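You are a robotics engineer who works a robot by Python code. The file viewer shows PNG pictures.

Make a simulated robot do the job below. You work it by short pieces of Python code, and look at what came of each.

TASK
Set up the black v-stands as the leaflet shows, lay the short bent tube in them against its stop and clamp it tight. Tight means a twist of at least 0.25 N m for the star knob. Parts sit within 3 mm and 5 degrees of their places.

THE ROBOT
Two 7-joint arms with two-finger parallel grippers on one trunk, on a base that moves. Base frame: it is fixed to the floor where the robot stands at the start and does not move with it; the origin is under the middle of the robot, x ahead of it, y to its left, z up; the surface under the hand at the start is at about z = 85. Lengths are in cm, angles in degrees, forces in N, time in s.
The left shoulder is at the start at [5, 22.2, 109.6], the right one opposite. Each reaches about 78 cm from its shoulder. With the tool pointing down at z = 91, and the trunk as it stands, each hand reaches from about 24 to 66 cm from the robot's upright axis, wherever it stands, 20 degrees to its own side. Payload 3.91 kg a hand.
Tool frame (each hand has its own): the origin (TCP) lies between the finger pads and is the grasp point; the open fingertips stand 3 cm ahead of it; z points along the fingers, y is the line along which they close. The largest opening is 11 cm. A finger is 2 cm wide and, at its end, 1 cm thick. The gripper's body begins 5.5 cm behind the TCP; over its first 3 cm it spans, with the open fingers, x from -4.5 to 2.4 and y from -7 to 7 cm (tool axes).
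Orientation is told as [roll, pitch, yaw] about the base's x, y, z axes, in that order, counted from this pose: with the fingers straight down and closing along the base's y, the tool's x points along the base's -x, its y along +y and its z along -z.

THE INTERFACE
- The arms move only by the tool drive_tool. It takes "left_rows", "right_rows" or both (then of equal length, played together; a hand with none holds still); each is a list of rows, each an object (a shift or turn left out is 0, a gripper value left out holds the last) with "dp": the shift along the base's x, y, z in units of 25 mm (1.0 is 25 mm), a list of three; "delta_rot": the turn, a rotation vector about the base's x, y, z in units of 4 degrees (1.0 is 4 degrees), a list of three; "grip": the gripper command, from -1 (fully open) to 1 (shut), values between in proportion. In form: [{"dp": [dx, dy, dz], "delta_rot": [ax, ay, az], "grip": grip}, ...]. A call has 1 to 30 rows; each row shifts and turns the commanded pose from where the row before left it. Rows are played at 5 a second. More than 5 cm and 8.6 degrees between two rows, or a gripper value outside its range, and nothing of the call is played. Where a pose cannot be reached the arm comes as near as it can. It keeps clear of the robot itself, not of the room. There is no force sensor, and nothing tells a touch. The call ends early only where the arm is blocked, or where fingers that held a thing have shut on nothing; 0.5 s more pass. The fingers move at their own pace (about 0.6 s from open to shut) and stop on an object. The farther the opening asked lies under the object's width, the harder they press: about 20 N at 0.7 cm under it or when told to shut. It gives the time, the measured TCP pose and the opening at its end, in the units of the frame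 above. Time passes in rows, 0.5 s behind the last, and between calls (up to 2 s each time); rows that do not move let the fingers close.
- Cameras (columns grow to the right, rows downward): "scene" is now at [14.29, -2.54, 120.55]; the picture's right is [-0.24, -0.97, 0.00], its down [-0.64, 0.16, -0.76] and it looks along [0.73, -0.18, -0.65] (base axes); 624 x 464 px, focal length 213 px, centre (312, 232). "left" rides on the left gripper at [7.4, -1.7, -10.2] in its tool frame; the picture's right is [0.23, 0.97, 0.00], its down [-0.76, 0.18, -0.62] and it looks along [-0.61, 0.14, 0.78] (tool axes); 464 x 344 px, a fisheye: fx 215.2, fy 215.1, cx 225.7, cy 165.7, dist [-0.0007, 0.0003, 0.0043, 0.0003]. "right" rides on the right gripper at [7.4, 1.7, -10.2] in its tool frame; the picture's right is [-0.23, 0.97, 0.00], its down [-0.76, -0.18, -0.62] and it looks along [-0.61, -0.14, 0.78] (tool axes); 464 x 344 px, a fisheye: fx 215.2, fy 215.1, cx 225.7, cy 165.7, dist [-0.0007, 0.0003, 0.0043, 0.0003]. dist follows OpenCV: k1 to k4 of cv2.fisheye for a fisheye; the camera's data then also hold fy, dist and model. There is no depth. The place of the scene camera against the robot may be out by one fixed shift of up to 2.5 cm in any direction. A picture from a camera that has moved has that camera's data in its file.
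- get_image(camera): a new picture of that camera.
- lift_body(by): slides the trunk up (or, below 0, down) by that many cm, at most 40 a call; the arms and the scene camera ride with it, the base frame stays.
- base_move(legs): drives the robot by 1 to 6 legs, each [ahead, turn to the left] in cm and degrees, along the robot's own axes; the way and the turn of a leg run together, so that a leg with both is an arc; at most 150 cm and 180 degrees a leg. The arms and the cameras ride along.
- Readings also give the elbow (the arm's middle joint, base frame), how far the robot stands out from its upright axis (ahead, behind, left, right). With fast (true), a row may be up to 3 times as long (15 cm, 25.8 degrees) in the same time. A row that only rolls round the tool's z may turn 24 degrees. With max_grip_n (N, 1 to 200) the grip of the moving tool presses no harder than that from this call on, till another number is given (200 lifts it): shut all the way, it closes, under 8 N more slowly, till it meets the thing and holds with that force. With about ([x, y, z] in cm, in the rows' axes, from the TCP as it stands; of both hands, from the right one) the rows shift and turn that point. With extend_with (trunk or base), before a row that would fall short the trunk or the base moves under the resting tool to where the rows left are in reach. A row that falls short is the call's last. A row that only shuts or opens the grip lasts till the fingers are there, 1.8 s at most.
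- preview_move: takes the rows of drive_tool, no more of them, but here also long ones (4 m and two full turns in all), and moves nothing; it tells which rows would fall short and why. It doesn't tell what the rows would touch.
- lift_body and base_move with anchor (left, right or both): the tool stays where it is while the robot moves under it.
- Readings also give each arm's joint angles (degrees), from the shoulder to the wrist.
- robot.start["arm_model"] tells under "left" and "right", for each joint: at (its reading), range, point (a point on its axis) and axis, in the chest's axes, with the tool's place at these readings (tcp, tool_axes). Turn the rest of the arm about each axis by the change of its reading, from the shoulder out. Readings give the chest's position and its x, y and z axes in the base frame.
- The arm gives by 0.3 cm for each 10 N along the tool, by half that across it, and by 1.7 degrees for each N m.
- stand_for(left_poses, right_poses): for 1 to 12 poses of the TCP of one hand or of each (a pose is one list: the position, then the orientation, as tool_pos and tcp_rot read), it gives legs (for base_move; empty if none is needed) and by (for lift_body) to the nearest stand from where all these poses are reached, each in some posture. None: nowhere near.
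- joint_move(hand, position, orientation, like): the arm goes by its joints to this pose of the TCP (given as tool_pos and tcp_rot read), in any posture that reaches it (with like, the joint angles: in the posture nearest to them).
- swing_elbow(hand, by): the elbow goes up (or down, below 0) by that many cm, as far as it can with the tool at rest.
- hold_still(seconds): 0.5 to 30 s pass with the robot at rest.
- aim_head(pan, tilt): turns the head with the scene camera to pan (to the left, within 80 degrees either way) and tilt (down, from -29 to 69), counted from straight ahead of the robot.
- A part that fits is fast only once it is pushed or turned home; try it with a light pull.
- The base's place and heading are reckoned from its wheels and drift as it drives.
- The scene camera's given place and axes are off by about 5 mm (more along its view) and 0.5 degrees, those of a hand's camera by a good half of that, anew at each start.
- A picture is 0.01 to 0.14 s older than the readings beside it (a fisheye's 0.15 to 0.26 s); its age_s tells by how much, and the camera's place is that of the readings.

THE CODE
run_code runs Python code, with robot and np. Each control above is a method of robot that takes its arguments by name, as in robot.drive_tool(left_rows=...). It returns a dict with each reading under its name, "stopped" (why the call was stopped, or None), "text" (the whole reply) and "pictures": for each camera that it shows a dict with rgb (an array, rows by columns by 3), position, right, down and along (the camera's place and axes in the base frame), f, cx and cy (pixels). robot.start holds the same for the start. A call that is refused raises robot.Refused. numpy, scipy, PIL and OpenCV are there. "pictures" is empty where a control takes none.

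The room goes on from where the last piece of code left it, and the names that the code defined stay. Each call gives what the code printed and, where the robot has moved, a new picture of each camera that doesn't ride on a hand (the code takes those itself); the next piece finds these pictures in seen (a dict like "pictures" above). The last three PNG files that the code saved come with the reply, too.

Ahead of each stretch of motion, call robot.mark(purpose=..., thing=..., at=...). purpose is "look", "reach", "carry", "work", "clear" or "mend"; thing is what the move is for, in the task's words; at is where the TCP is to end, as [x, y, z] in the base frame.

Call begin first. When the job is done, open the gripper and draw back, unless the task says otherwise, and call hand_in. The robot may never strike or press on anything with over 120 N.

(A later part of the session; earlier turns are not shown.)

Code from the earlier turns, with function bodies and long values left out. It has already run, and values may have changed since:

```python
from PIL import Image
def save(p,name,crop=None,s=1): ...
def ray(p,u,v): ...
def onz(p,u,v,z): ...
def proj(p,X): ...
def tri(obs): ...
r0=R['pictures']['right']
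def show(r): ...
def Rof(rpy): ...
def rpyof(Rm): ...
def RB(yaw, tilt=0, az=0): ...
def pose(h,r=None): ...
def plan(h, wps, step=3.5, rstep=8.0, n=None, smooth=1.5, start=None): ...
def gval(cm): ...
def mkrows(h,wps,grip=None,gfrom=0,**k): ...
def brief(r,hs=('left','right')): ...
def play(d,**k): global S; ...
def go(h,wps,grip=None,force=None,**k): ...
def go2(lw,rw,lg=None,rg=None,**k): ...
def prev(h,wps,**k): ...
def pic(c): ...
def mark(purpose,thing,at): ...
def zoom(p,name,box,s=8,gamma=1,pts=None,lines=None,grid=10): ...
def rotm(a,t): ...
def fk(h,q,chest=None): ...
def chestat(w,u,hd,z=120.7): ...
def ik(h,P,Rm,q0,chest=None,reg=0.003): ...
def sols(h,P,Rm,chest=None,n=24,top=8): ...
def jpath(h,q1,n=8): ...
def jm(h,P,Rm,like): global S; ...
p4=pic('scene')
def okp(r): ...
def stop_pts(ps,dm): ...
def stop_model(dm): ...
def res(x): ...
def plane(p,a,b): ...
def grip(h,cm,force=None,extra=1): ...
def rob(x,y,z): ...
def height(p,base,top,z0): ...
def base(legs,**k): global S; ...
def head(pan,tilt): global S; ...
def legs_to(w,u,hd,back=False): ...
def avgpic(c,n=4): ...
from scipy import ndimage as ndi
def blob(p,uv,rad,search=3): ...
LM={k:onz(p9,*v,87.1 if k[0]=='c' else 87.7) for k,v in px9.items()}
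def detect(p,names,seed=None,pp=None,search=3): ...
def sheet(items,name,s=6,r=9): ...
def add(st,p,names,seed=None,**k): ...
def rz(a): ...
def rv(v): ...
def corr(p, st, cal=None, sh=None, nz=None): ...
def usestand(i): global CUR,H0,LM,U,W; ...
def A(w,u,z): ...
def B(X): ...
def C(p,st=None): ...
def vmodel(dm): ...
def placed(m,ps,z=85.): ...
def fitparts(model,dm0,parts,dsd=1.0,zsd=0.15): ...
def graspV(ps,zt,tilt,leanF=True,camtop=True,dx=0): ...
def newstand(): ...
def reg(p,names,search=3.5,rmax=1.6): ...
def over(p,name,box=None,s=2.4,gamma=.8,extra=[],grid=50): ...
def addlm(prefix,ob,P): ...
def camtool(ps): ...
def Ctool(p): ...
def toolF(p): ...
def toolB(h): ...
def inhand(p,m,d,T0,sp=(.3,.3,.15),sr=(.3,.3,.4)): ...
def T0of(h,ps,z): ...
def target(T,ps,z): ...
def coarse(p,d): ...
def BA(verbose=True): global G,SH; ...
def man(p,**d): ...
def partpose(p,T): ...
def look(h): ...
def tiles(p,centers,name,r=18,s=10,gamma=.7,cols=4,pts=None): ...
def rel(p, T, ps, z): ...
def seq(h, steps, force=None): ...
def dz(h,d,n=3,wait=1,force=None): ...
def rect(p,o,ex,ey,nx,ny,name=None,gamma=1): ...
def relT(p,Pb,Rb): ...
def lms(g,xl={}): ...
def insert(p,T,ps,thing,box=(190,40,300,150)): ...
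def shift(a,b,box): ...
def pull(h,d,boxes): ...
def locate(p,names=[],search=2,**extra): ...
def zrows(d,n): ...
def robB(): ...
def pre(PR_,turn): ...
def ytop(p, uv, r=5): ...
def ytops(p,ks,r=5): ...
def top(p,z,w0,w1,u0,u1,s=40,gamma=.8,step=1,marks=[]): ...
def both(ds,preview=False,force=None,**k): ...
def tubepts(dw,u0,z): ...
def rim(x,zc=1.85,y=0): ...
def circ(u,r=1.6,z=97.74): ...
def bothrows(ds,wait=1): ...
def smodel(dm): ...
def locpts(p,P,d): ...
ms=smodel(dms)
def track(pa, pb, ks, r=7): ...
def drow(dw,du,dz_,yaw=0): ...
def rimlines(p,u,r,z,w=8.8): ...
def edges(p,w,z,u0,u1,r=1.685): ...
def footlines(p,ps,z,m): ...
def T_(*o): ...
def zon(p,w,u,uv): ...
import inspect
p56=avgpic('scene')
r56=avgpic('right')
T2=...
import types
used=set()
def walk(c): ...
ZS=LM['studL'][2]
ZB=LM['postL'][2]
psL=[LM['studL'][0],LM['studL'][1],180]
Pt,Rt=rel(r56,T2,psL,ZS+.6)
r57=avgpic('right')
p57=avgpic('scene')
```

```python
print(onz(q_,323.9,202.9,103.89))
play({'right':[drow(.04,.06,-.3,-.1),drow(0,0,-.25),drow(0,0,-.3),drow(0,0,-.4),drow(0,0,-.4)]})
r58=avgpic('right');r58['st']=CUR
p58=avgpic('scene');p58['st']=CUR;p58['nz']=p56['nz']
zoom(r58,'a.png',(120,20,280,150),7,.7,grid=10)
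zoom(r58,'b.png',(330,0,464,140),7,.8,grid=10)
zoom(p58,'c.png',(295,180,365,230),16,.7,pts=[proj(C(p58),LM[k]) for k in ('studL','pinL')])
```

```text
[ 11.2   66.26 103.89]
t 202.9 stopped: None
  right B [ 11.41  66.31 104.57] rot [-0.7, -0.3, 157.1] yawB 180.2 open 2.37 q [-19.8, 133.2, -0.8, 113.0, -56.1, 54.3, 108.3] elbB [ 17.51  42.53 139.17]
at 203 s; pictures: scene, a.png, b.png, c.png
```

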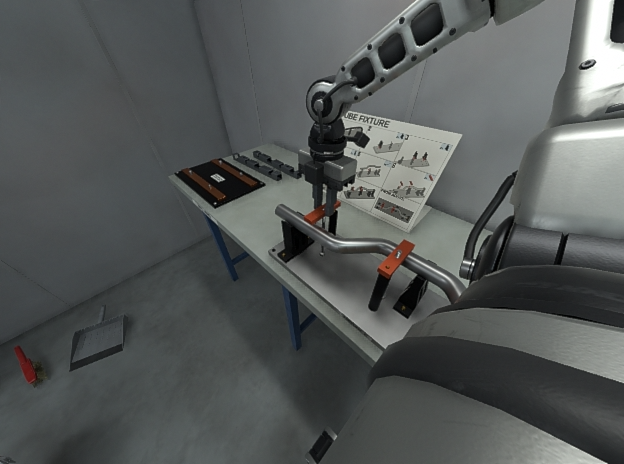

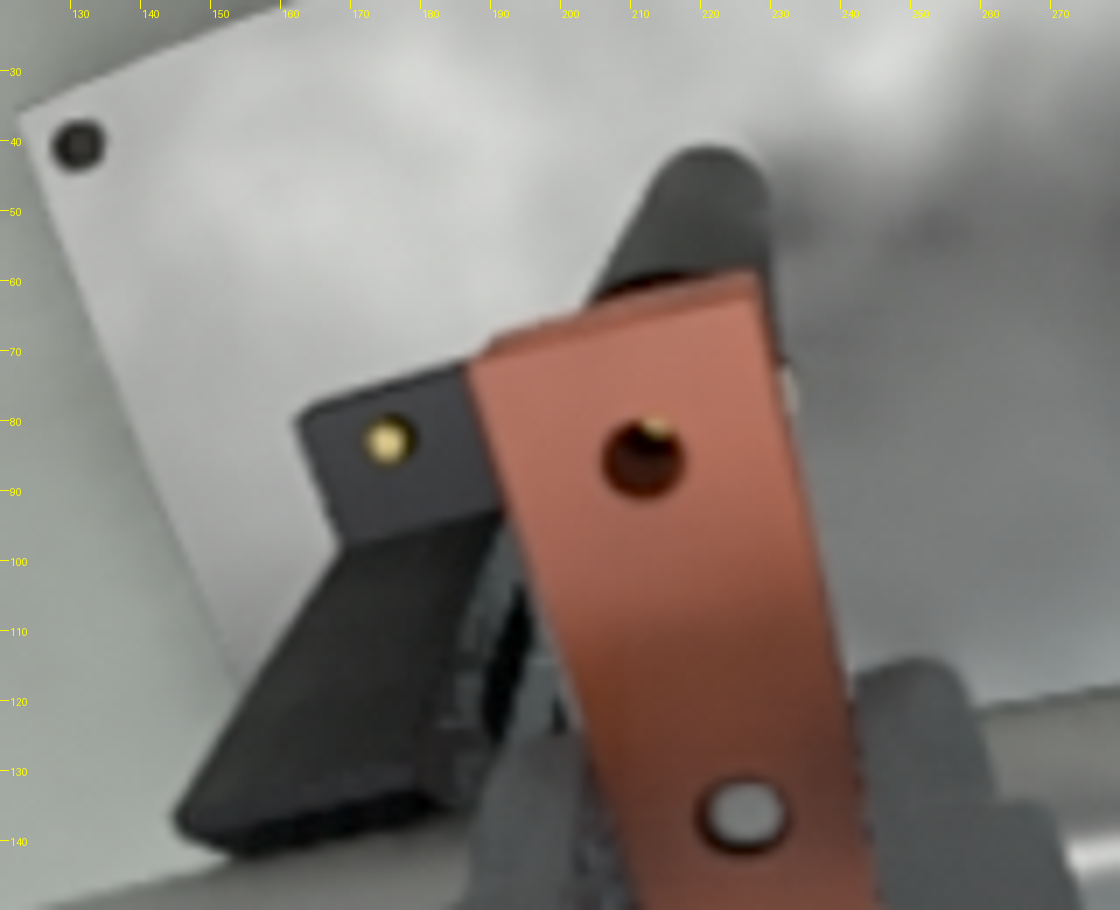

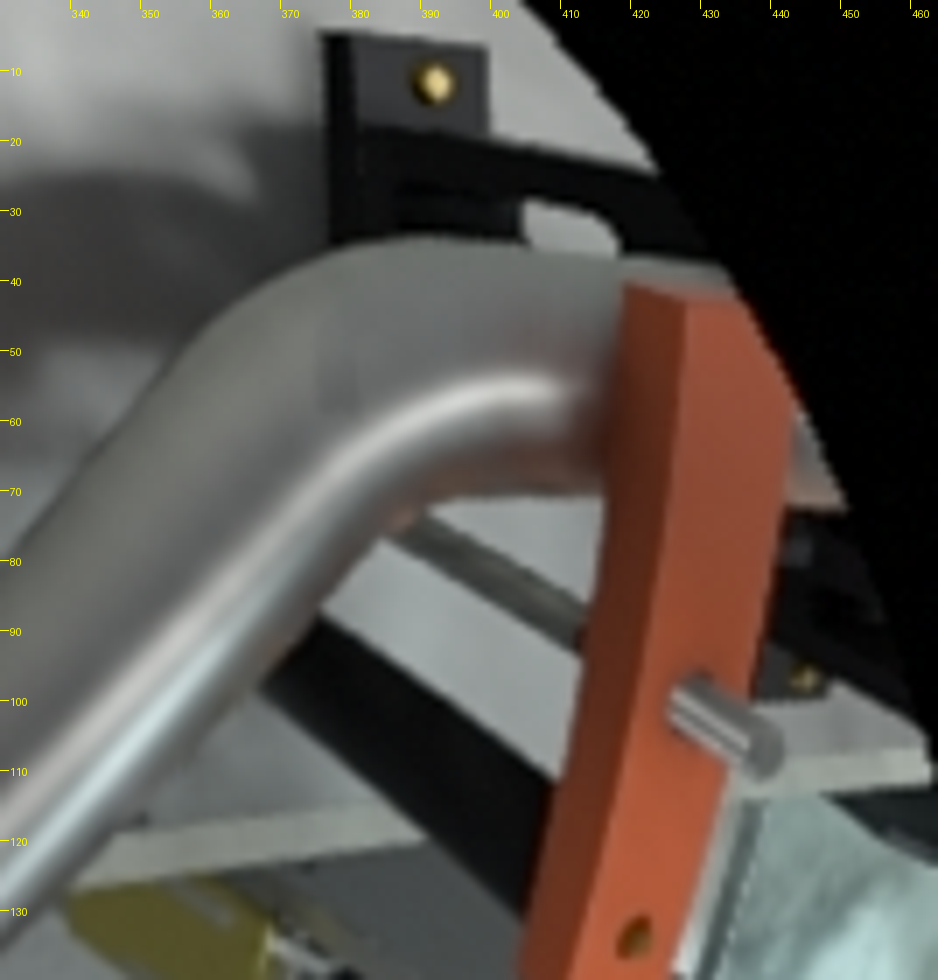

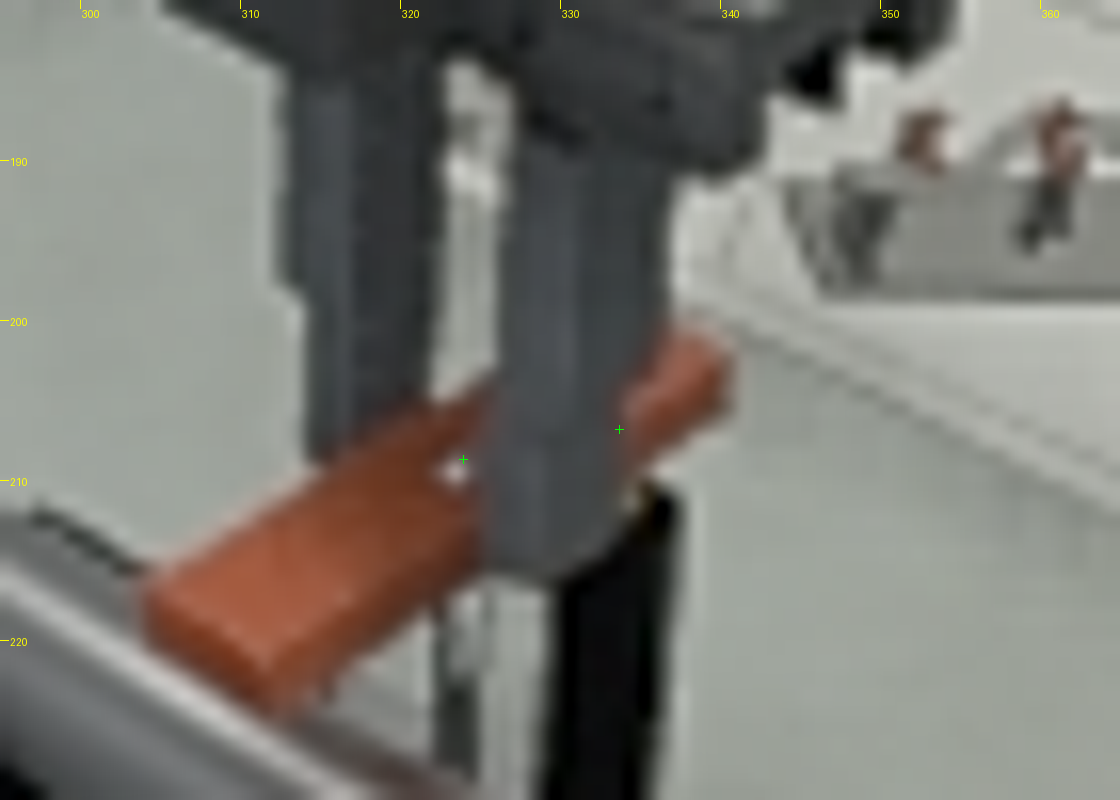

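```python
play({'right':[drow(0,-.02,-.4,-.2),drow(0,0,-.4),drow(0,0,-.4),drow(0,0,-.35),drow(0,0,-.3)]})
r59=avgpic('right');r59['st']=CUR
p59=avgpic('scene');p59['st']=CUR;p59['nz']=p56['nz']
zoom(r59,'a.png',(120,20,290,200),6,.7,grid=10)
zoom(p59,'c.png',(295,190,365,240),16,.7,pts=[proj(C(p59),LM[k]) for k in ('studL','pinL')]+[proj(C(p59),np.array([*psL[:2],ZB])+rz(180)@v) for v in ms.values()])
```

```text
t 204.3 stopped: None
  right B [ 11.33  66.12 102.9 ] rot [-0.5, -0.2, 156.9] yawB 180.0 open 2.37 q [-22.7, 133.2, -0.7, 112.9, -57.3, 51.8, 109.2] elbB [ 17.87  43.32 138.7 ]
at 204 s; pictures: scene, a.png, c.png
```

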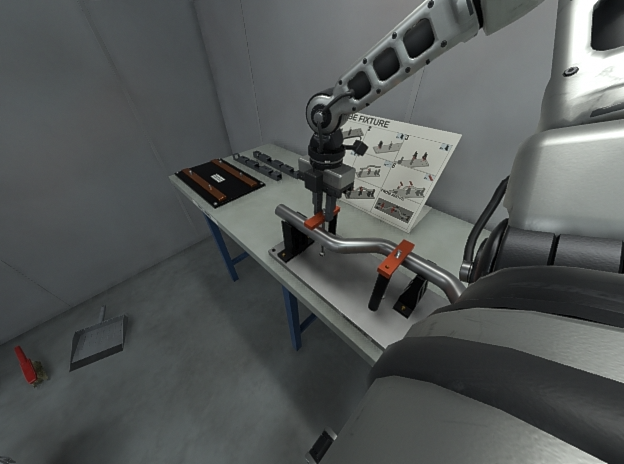

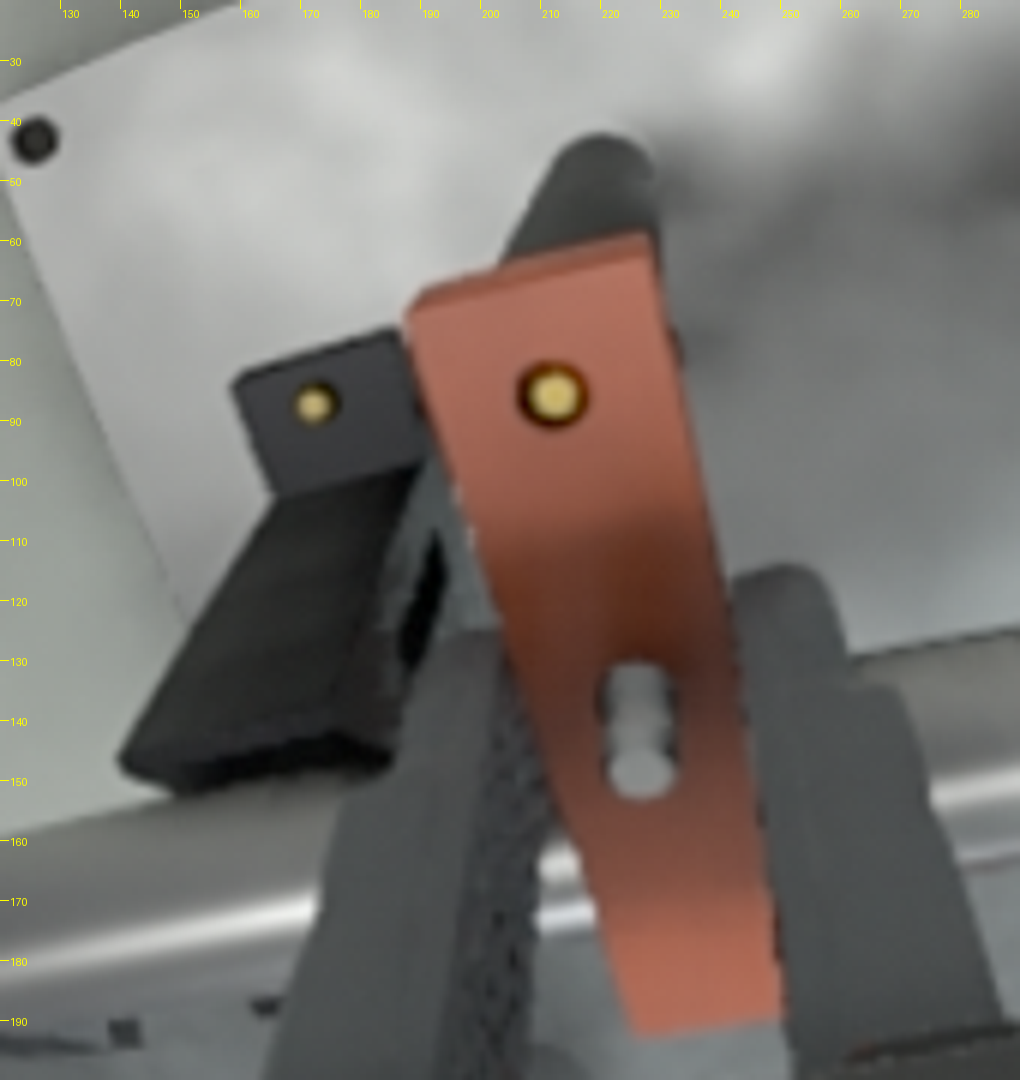

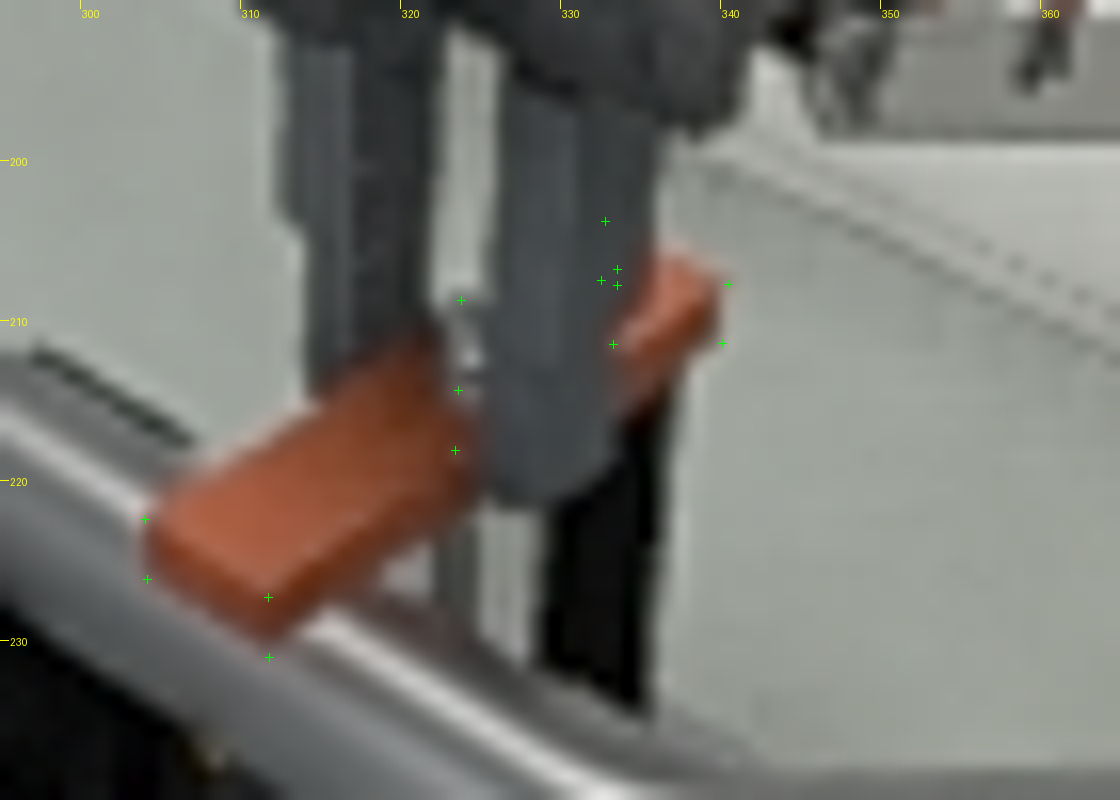

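```python
K1=np.array([3.7,-20.5,88.]);K2=np.array([18,-17,88.])
allp={k:v for k,v in list(globals().items()) if isinstance(v,dict) and 'rgb' in v and 'cam' in v and k[0] in 'plr' and k[1:2].isdigit()}
for k,v in allp.items():
    dd=np.linalg.norm(B(v['position'])-K1)
    if dd<62: print(k,round(dd),v.get('st'),end=' | ')
q_=C(p4) if 'st' in p4 else None
uv=[proj(p4,A(*K1)),proj(p4,A(*K2))];print(uv)
tiles(p4,uv,'a.png',r=22,s=14,cols=2)
zoom(p4,'b.png',(150,150,500,400),3.5,.8,grid=50)
```

```text
p0 53 0 | r0 44 0 | p2 52 0 | p3 54 None | r3 52 1 | r4 58 None | p4 54 1 | p4c 54 None | r5 56 None | p5 54 None | r5b 56 None | p5b 54 None | r5c 56 None | p5c 54 None | r6 50 None | p6 54 None | r7 50 None | p7 54 None | r8 43 None | r9 46 2 | l11 53 3 | l12 47 3 | l13 47 3 | r20 46 5 | l30 55 5 | l31 55 5 | r32 51 6 | r33 50 6 | r34 49 6 | r35 49 None | r36 60 6 | r37 58 6 | r38 58 6 | r39 61 6 | r40 58 6 | r41 57 6 | r42 57 6 | r43 57 None | r44 34 6 | r45 31 6 | [array([283.62, 364.9 ]), array([292.31, 310.02])]
at 204 s; pictures: a.png, b.png
```

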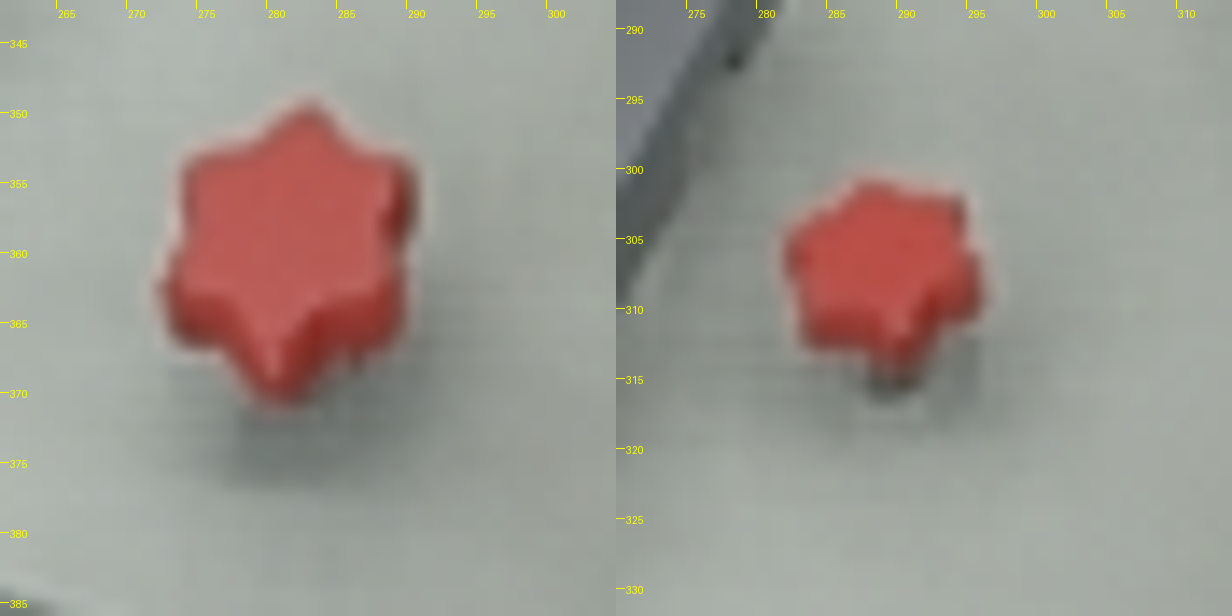

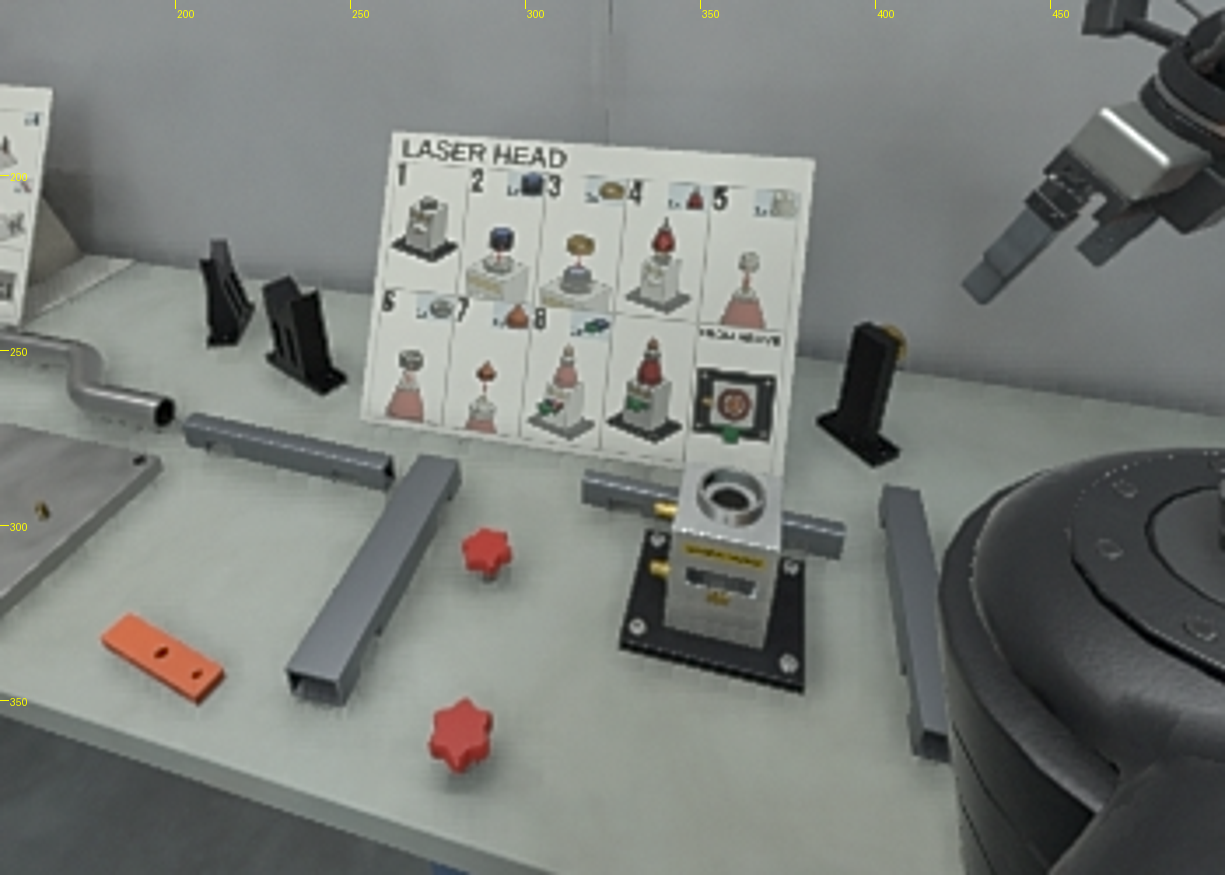

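```python
ims=[]
for nm in ['r44','r45','r8','r0']:
    v=allp[nm];q_=C(v) if 'st' in v else C(v,1)
    uv=[proj(q_,K1),proj(q_,K2)];print(nm,q_['position'],uv)
    for u_,v_ in uv: ims.append(np.array(zoom(v,None,(int(u_)-26,int(v_)-26,int(u_)+26,int(v_)+26),7,.8,grid=10)))
Image.fromarray(np.vstack([np.hstack(ims[:4]),np.hstack(ims[4:])])).save('a.png')
```

```text
r44 [  6.81   8.97 103.91] [array([287.71, 246.82]), array([377.35, 202.44])]
r45 [ 7.03  8.46 98.27] [array([293.06, 278.3 ]), array([395.23, 231.46])]
r8 [  9.72 -13.63 129.06] [array([212.77, 145.57]), array([287.67, 133.49])]
r0 [ -7.06  -7.69 128.14] [array([149.98,  70.36]), array([164.92, 135.02])]
at 204 s; pictures: a.png
```

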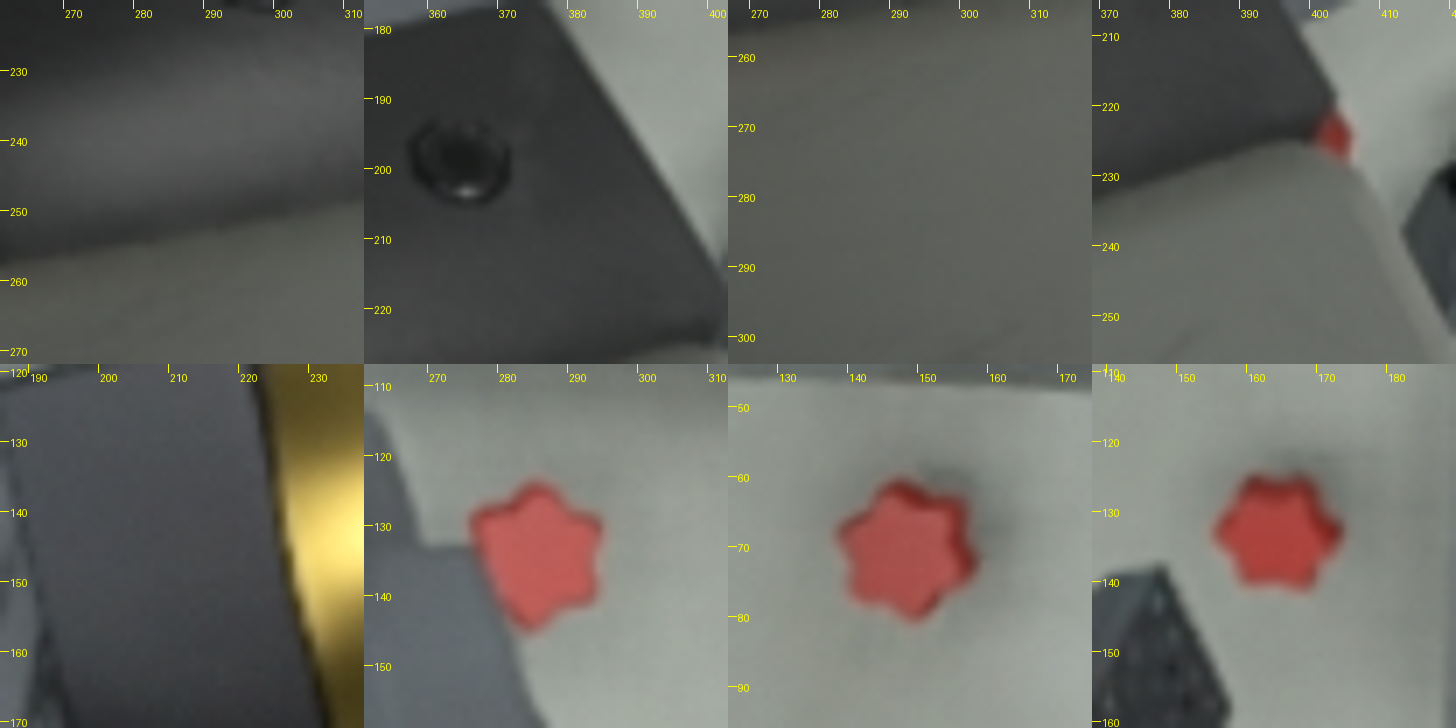

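```python
import cv2
KS=dict(R=2.1,r=1.5,th=1.4,tip=.2)
def starpoly(Rr,r,tip):
    o=[]
    for i in range(6):
        a=np.radians(60*i);e=np.array([np.cos(a),np.sin(a)]);n=np.array([-e[1],e[0]])
        o+=[Rr*e-tip*n,Rr*e+tip*n,r*np.array([np.cos(a+np.pi/6),np.sin(a+np.pi/6)])]
    return np.array(o)
def starsil(q,t,Rm,box,ks=None,ss=8,blur=.7):
    ks=ks or KS;sp=starpoly(ks['R'],ks['r'],ks['tip']);x0,y0,x1,y1=box
    tp=proj(q,np.array([t+Rm@[a,b,0] for a,b in sp]));bt=proj(q,np.array([t+Rm@[a,b,-ks['th']] for a,b in sp]))
    im=np.zeros(((y1-y0)*ss,(x1-x0)*ss),np.uint8);f=lambda P_:np.round(((P_-[x0,y0])*ss-.5)*16).astype(np.int32)
    for P_ in [tp,bt]+[np.array([tp[i-1],tp[i],bt[i],bt[i-1]]) for i in range(len(sp))]: cv2.fillPoly(im,[f(P_)],255,cv2.LINE_8,4)
    im=ndi.gaussian_filter(im/255.,blur*ss);return im.reshape(y1-y0,ss,x1-x0,ss).mean((1,3))
def redness(p,box):
    x0,y0,x1,y1=box;a=p['rgb'][y0:y1,x0:x1].astype(float);rd=(a[...,0]-a[...,1])/(a[...,0]+a[...,1]+10)
    lo=np.percentile(rd,25);return np.clip((rd-lo)/(.27-lo),0,1)
def fitknob(views,x0,fixz=None,rad=3.2):
    V=[]
    for p,q in views:
        c=proj(q,np.array(x0[:3]));s_=int(rad*215/np.linalg.norm(q['position']-x0[:3])*1.25)+3
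        box=(max(0,int(c[0])-s_),max(0,int(c[1])-s_),min(p['rgb'].shape[1],int(c[0])+s_),min(p['rgb'].shape[0],int(c[1])+s_));V.append((q,box,redness(p,box)))
    def f(x):
        t=np.array([x[0],x[1],fixz or x[2]]);return np.concatenate([(starsil(q,t,rz(x[3]*20),b)-rd).ravel() for q,b,rd in V]+[[(x[2]-x0[2])*.01]])
    best=None
    for ph in (x0[3],x0[3]+30):
        x=np.array([*x0[:3],ph/20])
        for it in range(14):
            r0_=f(x);J=np.array([(f(x+e*.04)-f(x-e*.04))/.08 for e in np.eye(4)]).T;dx=-np.linalg.lstsq(J,r0_,rcond=None)[0];x+=np.clip(dx,-.5,.5)
            if abs(dx).max()<.004: break
        c=(f(x)**2).sum()
        if best is None or c<best[0]: best=(c,x)
    x=best[1];return np.array([x[0],x[1],fixz or x[2],(x[3]*20)%60]),best[0]
for nm,K in (('k1',K1),('k2',K2)):
    for v in (p4,r0): print(nm,v['cam'],fitknob([(v,C(v))],[*K[:2],88.5,0],fixz=88.5))
    print(nm,'both',fitknob([(p4,C(p4)),(r0,C(r0))],[*K[:2],88.5,0]))
```

```text
k1 scene (array([  3.57, -21.08,  88.5 ,  14.44]), np.float64(4.322389545899942))
k1 right (array([  3.81, -20.81,  88.5 ,  14.35]), np.float64(2.7220722867055893))
k1 both (array([  3.89, -20.95,  87.98,  15.04]), np.float64(8.145178227604134))
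k2 scene (array([ 17.53, -17.36,  88.5 ,  31.49]), np.float64(1.8539427329402876))
k2 right (array([ 17.66, -17.12,  88.5 ,  31.76]), np.float64(2.2646269205441))
k2 both (array([ 17.86, -17.2 ,  88.14,  31.71]), np.float64(3.8885388142247925))
at 204 s; pictures: none, as the robot has not moved
```

```python
K1=np.array([3.8,-20.9,88.2,14.5]);K2=np.array([17.75,-17.2,88.2,31.6])
rb=robB();print(rb)
for hd in (20,26):
    st=(rb[0][0],rb[0][1],hd);print(st)
    for nm,P_,y in [('M',A(11.2,47.8,106),60),('k1',A(3.8,-20.9,89),254.5),('k1hi',A(3.8,-20.9,100),254.5),('k2',A(17.7,-17.2,89),271.6),('k2hi',A(17.7,-17.2,100),271.6),('mid',A(18,10,108),-30),('mid',A(18,30,108),20)]:
        print(nm);sols('right',P_,RB(y),chestat(*st),n=8,top=2)
```

```text
(array([-26.78,  29.64,   0.  ]), np.float64(88.58819347636884))
(np.float64(-26.778640718931488), np.float64(29.63824937540882), 20)
M
1 18 [ 128.   -4. -129.   86.  138.  -61.   24.] elb [  7.  22. 138.]
7 17 [  90.    7.  -82.   86.  -90.   98. -140.] elb [ 14.  19. 121.]
k1
3 30 [103.  36. 117. 106. -92. -53. -13.] elb [ 13.   0. 125.]
1 27 [ 29. 120. -91. 106. 114. -31.  97.] elb [-11. -17. 132.]
k1hi
3 33 [ 107.   27.   97.  111. -100.  -71.  -10.] elb [ 14.   5. 128.]
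5 25 [ 145.   32.  102.  111. -133.  -40.    8.] elb [  5.  -1. 140.]
k2
7 46 [ 39. 101. -75.  90. -79.  55. -85.] elb [ -6. -18. 124.]
1 45 [  73.  101. -102.   90.   94.  -62.   96.] elb [ -8. -19. 121.]
k2hi
3 39 [ 102.   16.  101.   95. -100.  -75.    0.] elb [ 15.  11. 126.]
0 29 [ 17. 118. -51.  95. -62.  59. -91.] elb [ -7. -16. 133.]
mid
7 20 [-15. 127.   8. 119. -62.  67. -99.] elb [ -0. -10. 138.]
2 5 [ 148.  -16.  142.  119. -138.  -50.   -8.] elb [ -1.  23. 144.]
mid
7 10 [  86.   39.  -73.  106.  -89.  105. -114.] elb [ 14.   2. 119.]
1 0 [ 142.   20. -147.  106.  137.  -56.   45.] elb [  6.   8. 142.]
(np.float64(-26.778640718931488), np.float64(29.63824937540882), 26)
M
7 16 [  89.   15.  -81.   93.  -90.   99. -136.] elb [ 16.  20. 121.]
1 14 [ 131.    1. -133.   93.  138.  -58.   26.] elb [  8.  23. 139.]
k1
3 33 [104.  46. 114. 105. -92. -54. -17.] elb [ 15.   0. 125.]
0 23 [ -24.  124.  -80.  105. -136.  -22.    6.] elb [  5.  -9. 134.]
k1hi
3 33 [108.  36.  93. 111. -99. -72. -13.] elb [ 15.   4. 128.]
5 22 [ 148.   38.   92.  111. -131.  -42.    3.] elb [  7.  -1. 140.]
k2
1 38 [ 55. 109. -94.  91. 102. -53.  92.] elb [ -6. -17. 125.]
7 38 [ 39. 109. -84.  91. -71.  48. -90.] elb [ -4. -16. 127.]
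k2hi
3 40 [ 103.   24.   99.   97. -100.  -75.   -4.] elb [ 17.  11. 126.]
5 28 [ 135.   32.  112.   97. -136.  -48.   13.] elb [ 11.   4. 137.]
mid
7 20 [  5. 106.  -1. 124. -74.  85. -92.] elb [  1. -13. 129.]
2 9 [ 148.  -14.  135.  124. -137.  -49.  -12.] elb [  0.  24. 145.]
mid
7 8 [  83.   48.  -69.  112.  -89.  107. -111.] elb [ 16.   2. 119.]
6 0 [  72.   44.  -55.  112.  -94.  115. -111.] elb [ 16.   4. 115.]
at 204 s; pictures: none, as the robot has not moved
```

```python
Pq,Rq=pose('right')
mark('clear','second orange strap',Pq+[0,0,5])
play({'right':[{'dp':[0,0,.04],'grip':gval(4.8)},{'dp':[0,0,0]},{'dp':[0,0,0]},{'dp':[0,0,.4]},{'dp':[0,0,.8]},{'dp':[0,0,.8]}]})
r60=avgpic('right');r60['st']=CUR
p60=avgpic('scene');p60['st']=CUR;p60['nz']=p56['nz']
zoom(r60,'a.png',(90,0,464,220),3.4,.7,grid=50,pts=[proj(C(r60),np.array([*psL[:2],ZB])+rz(180)@v) for v in ms.values()])
zoom(p60,'c.png',(265,180,365,260),11,.7,pts=[proj(C(p60),np.array([*psL[:2],ZB])+rz(180)@v) for v in ms.values()])
```

```text
t 206.8 stopped: None
  right B [ 11.43  66.28 107.52] rot [-0.5, -0.2, 156.9] yawB 180.0 open 4.77 q [-15.4, 134.1, -0.4, 111.9, -52.9, 59.3, 106.6] elbB [ 17.3   41.18 139.86]
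at 207 s; pictures: scene, a.png, c.png
```

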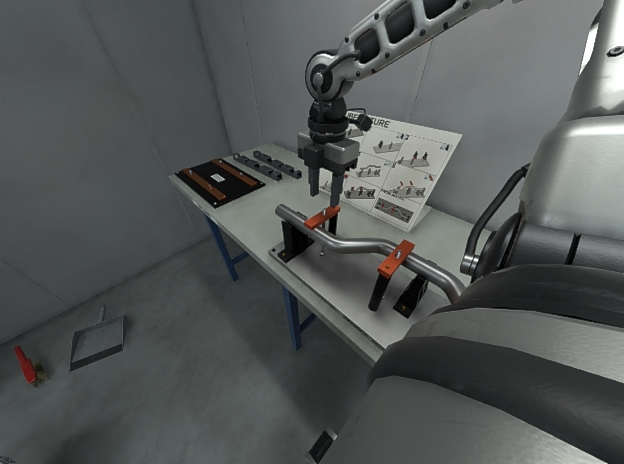

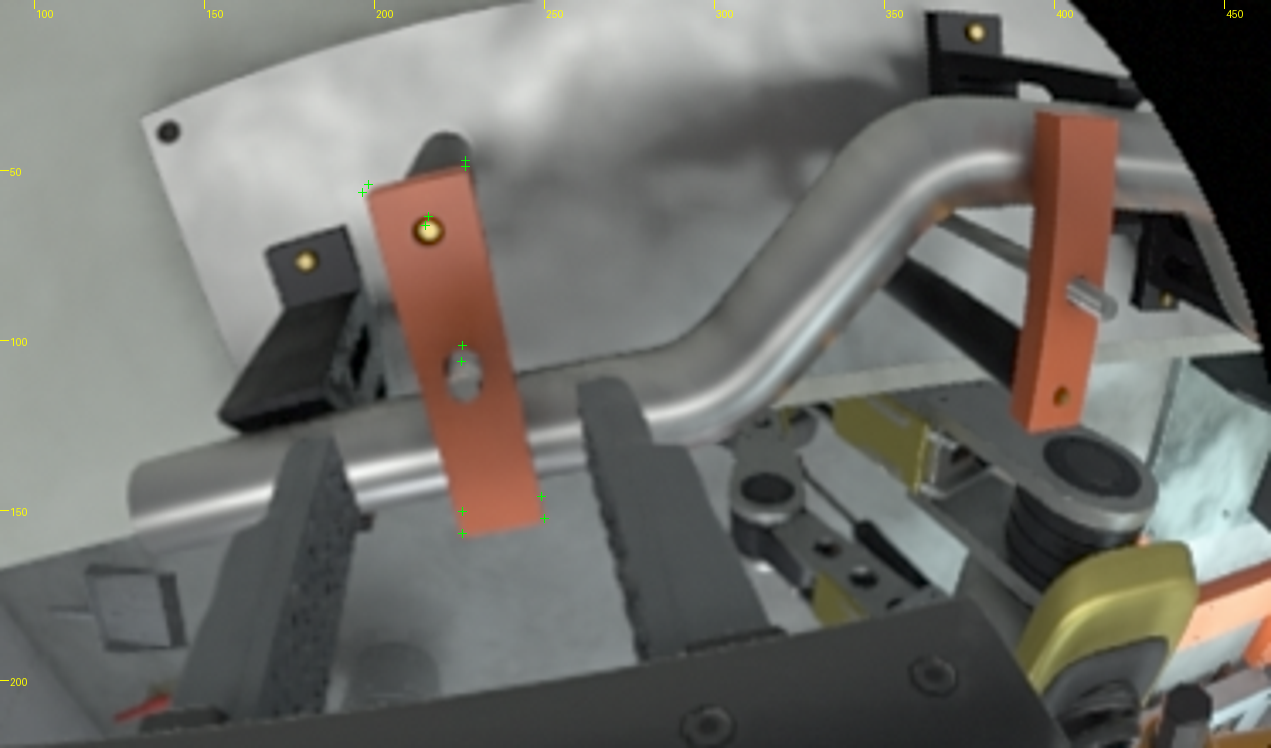

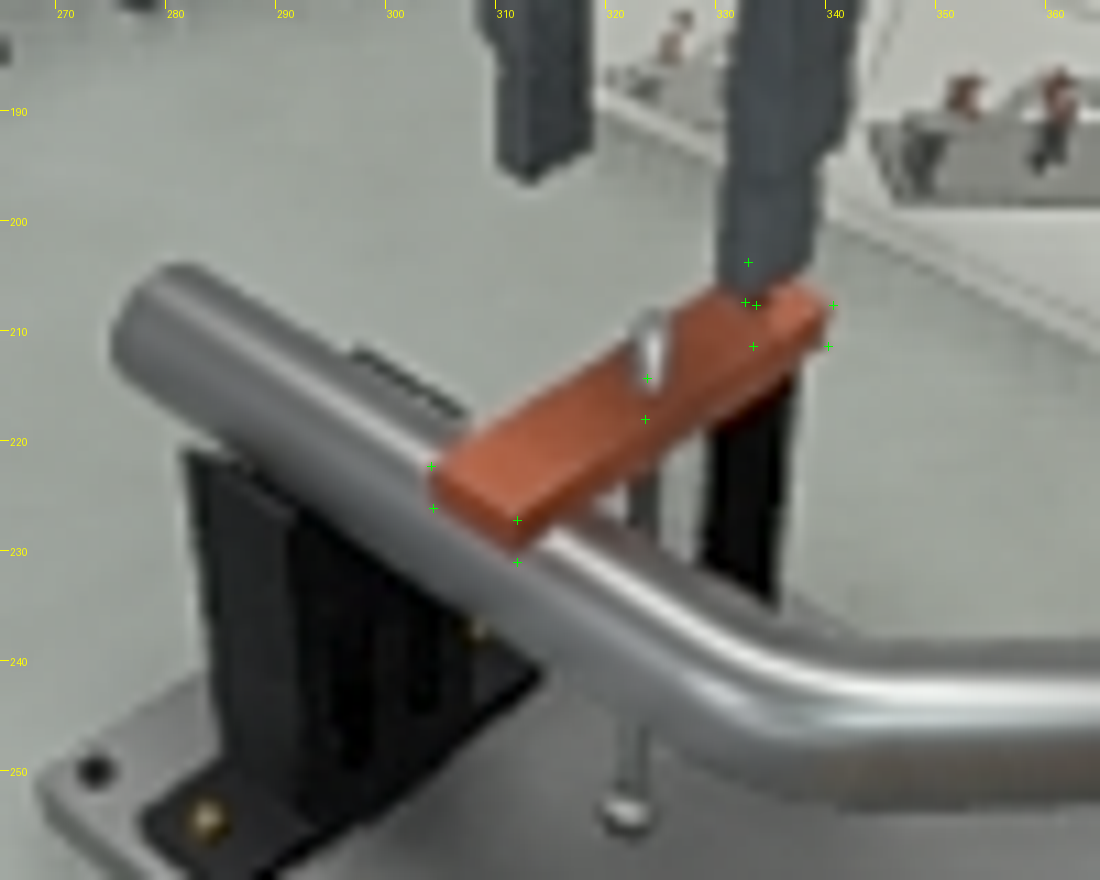

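```python
mark('reach','first star knob',A(3.8,-20.9,89.8))
base([[0,-65]])
head(-35,45)
newstand()
p61=avgpic('scene');p61['st']=CUR
r61=avgpic('right');r61['st']=CUR
l61=avgpic('left');l61['st']=CUR
over(p61,'a.png',s=2,extra=[K1[:3],K2[:3]])
over(r61,'b.png',s=2.6,extra=[K1[:3],K2[:3]])
over(l61,'c.png',s=2.6)
```

```text
base [-26.31  29.35   0.  ] 23.3 [43.0, 29.3, 56.3, 50.6]
t 210.1 stopped: None
  left B [ -8.76  66.13 110.98] rot [-0.7, 0.0, 86.0] yawB 109.1 open 4.96 q [105.1, 73.2, -84.2, 132.0, -73.5, 101.6, -33.3] elbB [-32.54  81.93 123.52]
  right B [ 22.55  10.1  107.68] rot [-0.6, -0.4, 90.8] yawB 113.9 open 4.77 q [-15.3, 134.0, -0.5, 111.9, -52.8, 59.1, 106.8] elbB [  2.1   -5.82 140.15]
at 211 s; pictures: scene, a.png, b.png, c.png
```

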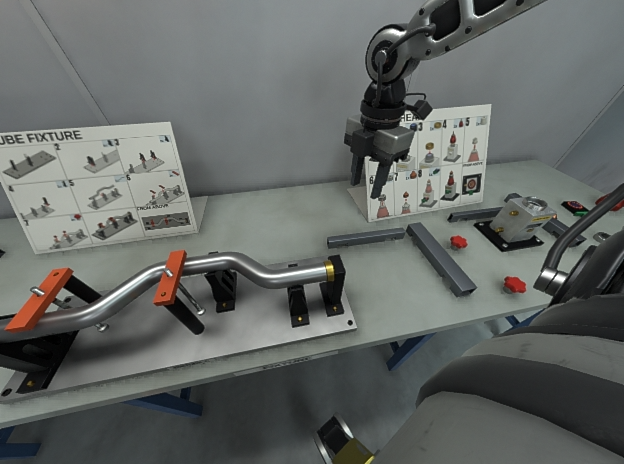

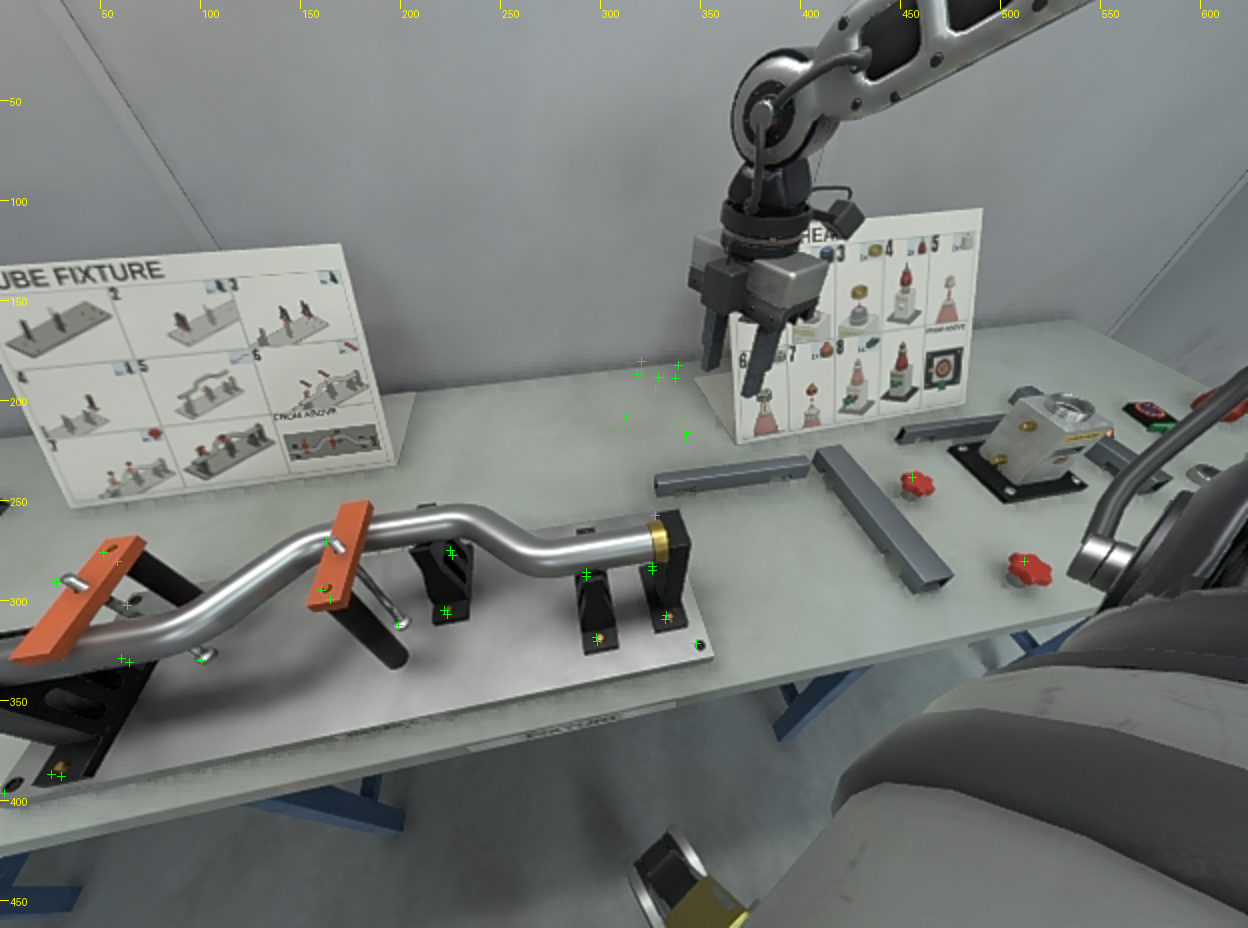

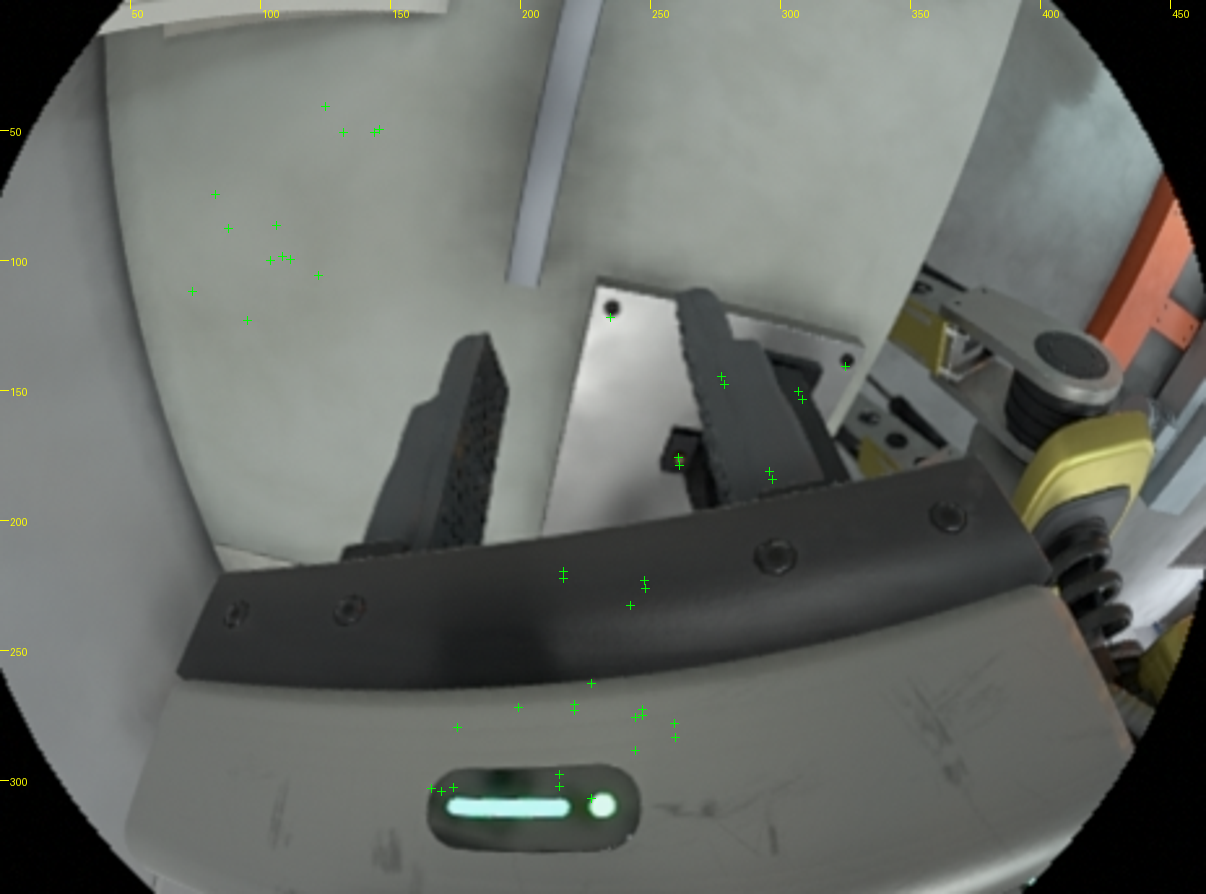

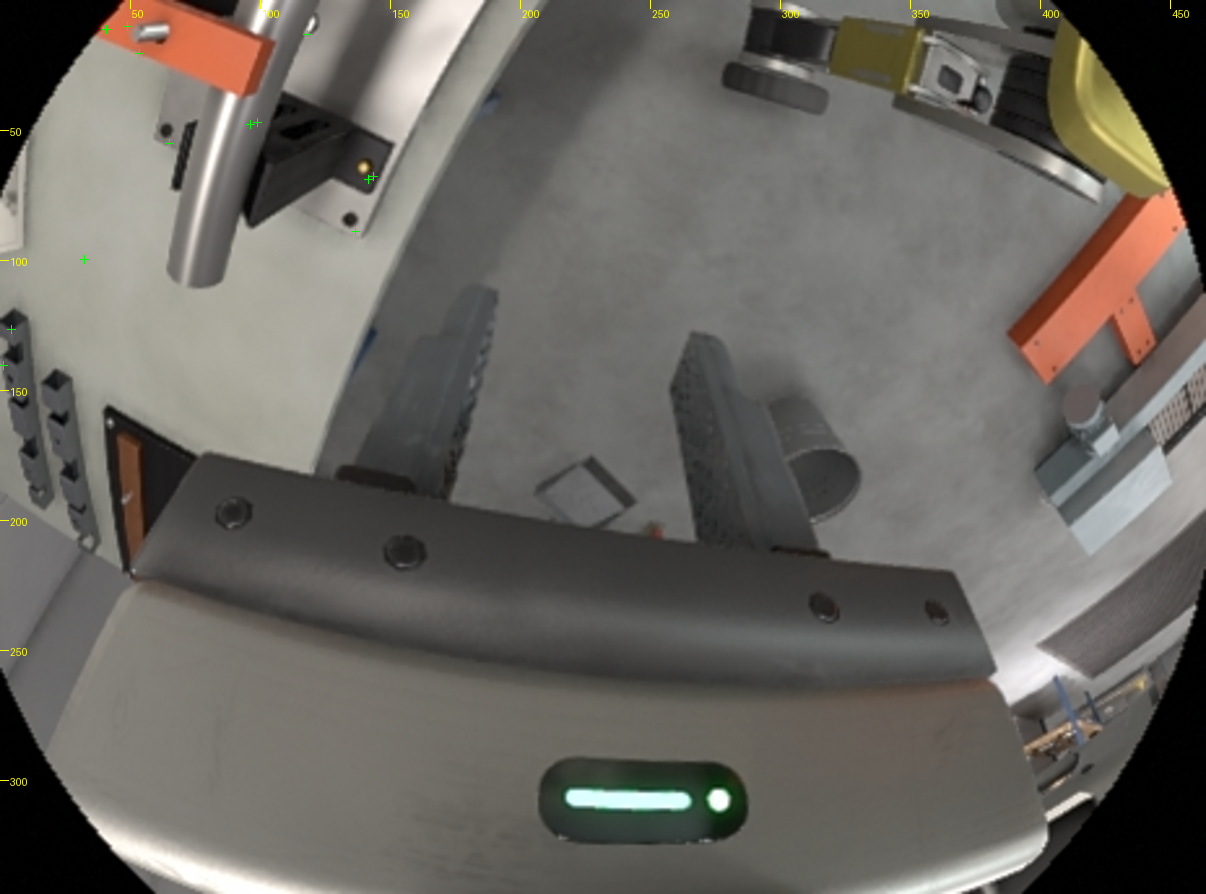

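```python
coarse(r61,{'cBR':(235.4,118.5),'cFR':(325.8,138.8)})
reg(r61,['cBR','cFR'])
reg(l61,['cFL','cBL'],search=4);man(l61,**ytops(l61,['Lft']))
reg(p61,['cFR'],search=4);man(p61,**ytops(p61,['Mft','Rft','Sft']))
BA(False)
tiles(p61,[proj(C(p61),LM[k]) for k in ('studM','pinM','studL','nutM','nutL','Lft')]+[proj(C(p61),K1[:3]),proj(C(p61),K2[:3])],'a.png',r=15,s=10,pts=[proj(C(p61),v) for v in LM.values()])
for nm,K in (('k1',K1),('k2',K2)):
    print(nm,fitknob([(p61,C(p61))],K,fixz=88.2),fitknob([(p61,C(p61)),(p4,C(p4)),(r0,C(r0))],K))
print(robB())
```

```text
{'Lft': [1.4, -0.1]}
{'Mft': [-1.1, 1.8], 'Rft': [-0.6, 1.6], 'Sft': [-0.2, 1.7]}
stand [ 41.45 -17.89 -23.75] rms [0.64, 0.65, 0.53, 0.65, 0.85, 0.21, 0.34, 0.38] nz [ 0.06 -0.08  0.09  0.05  0.03 -0.01]
k1 (array([  3.77, -21.15,  88.2 ,  14.53]), np.float64(4.417656441373663)) (array([  3.76, -20.97,  88.26,  14.83]), np.float64(20.492955479263557))
k2 (array([ 17.82, -17.42,  88.2 ,  31.02]), np.float64(2.1603531302565324)) (array([ 17.71, -17.21,  88.33,  30.88]), np.float64(8.560548095612752))
(array([-26.41,  29.45,   0.  ]), np.float64(23.953249013084083))
at 211 s; pictures: a.png
```

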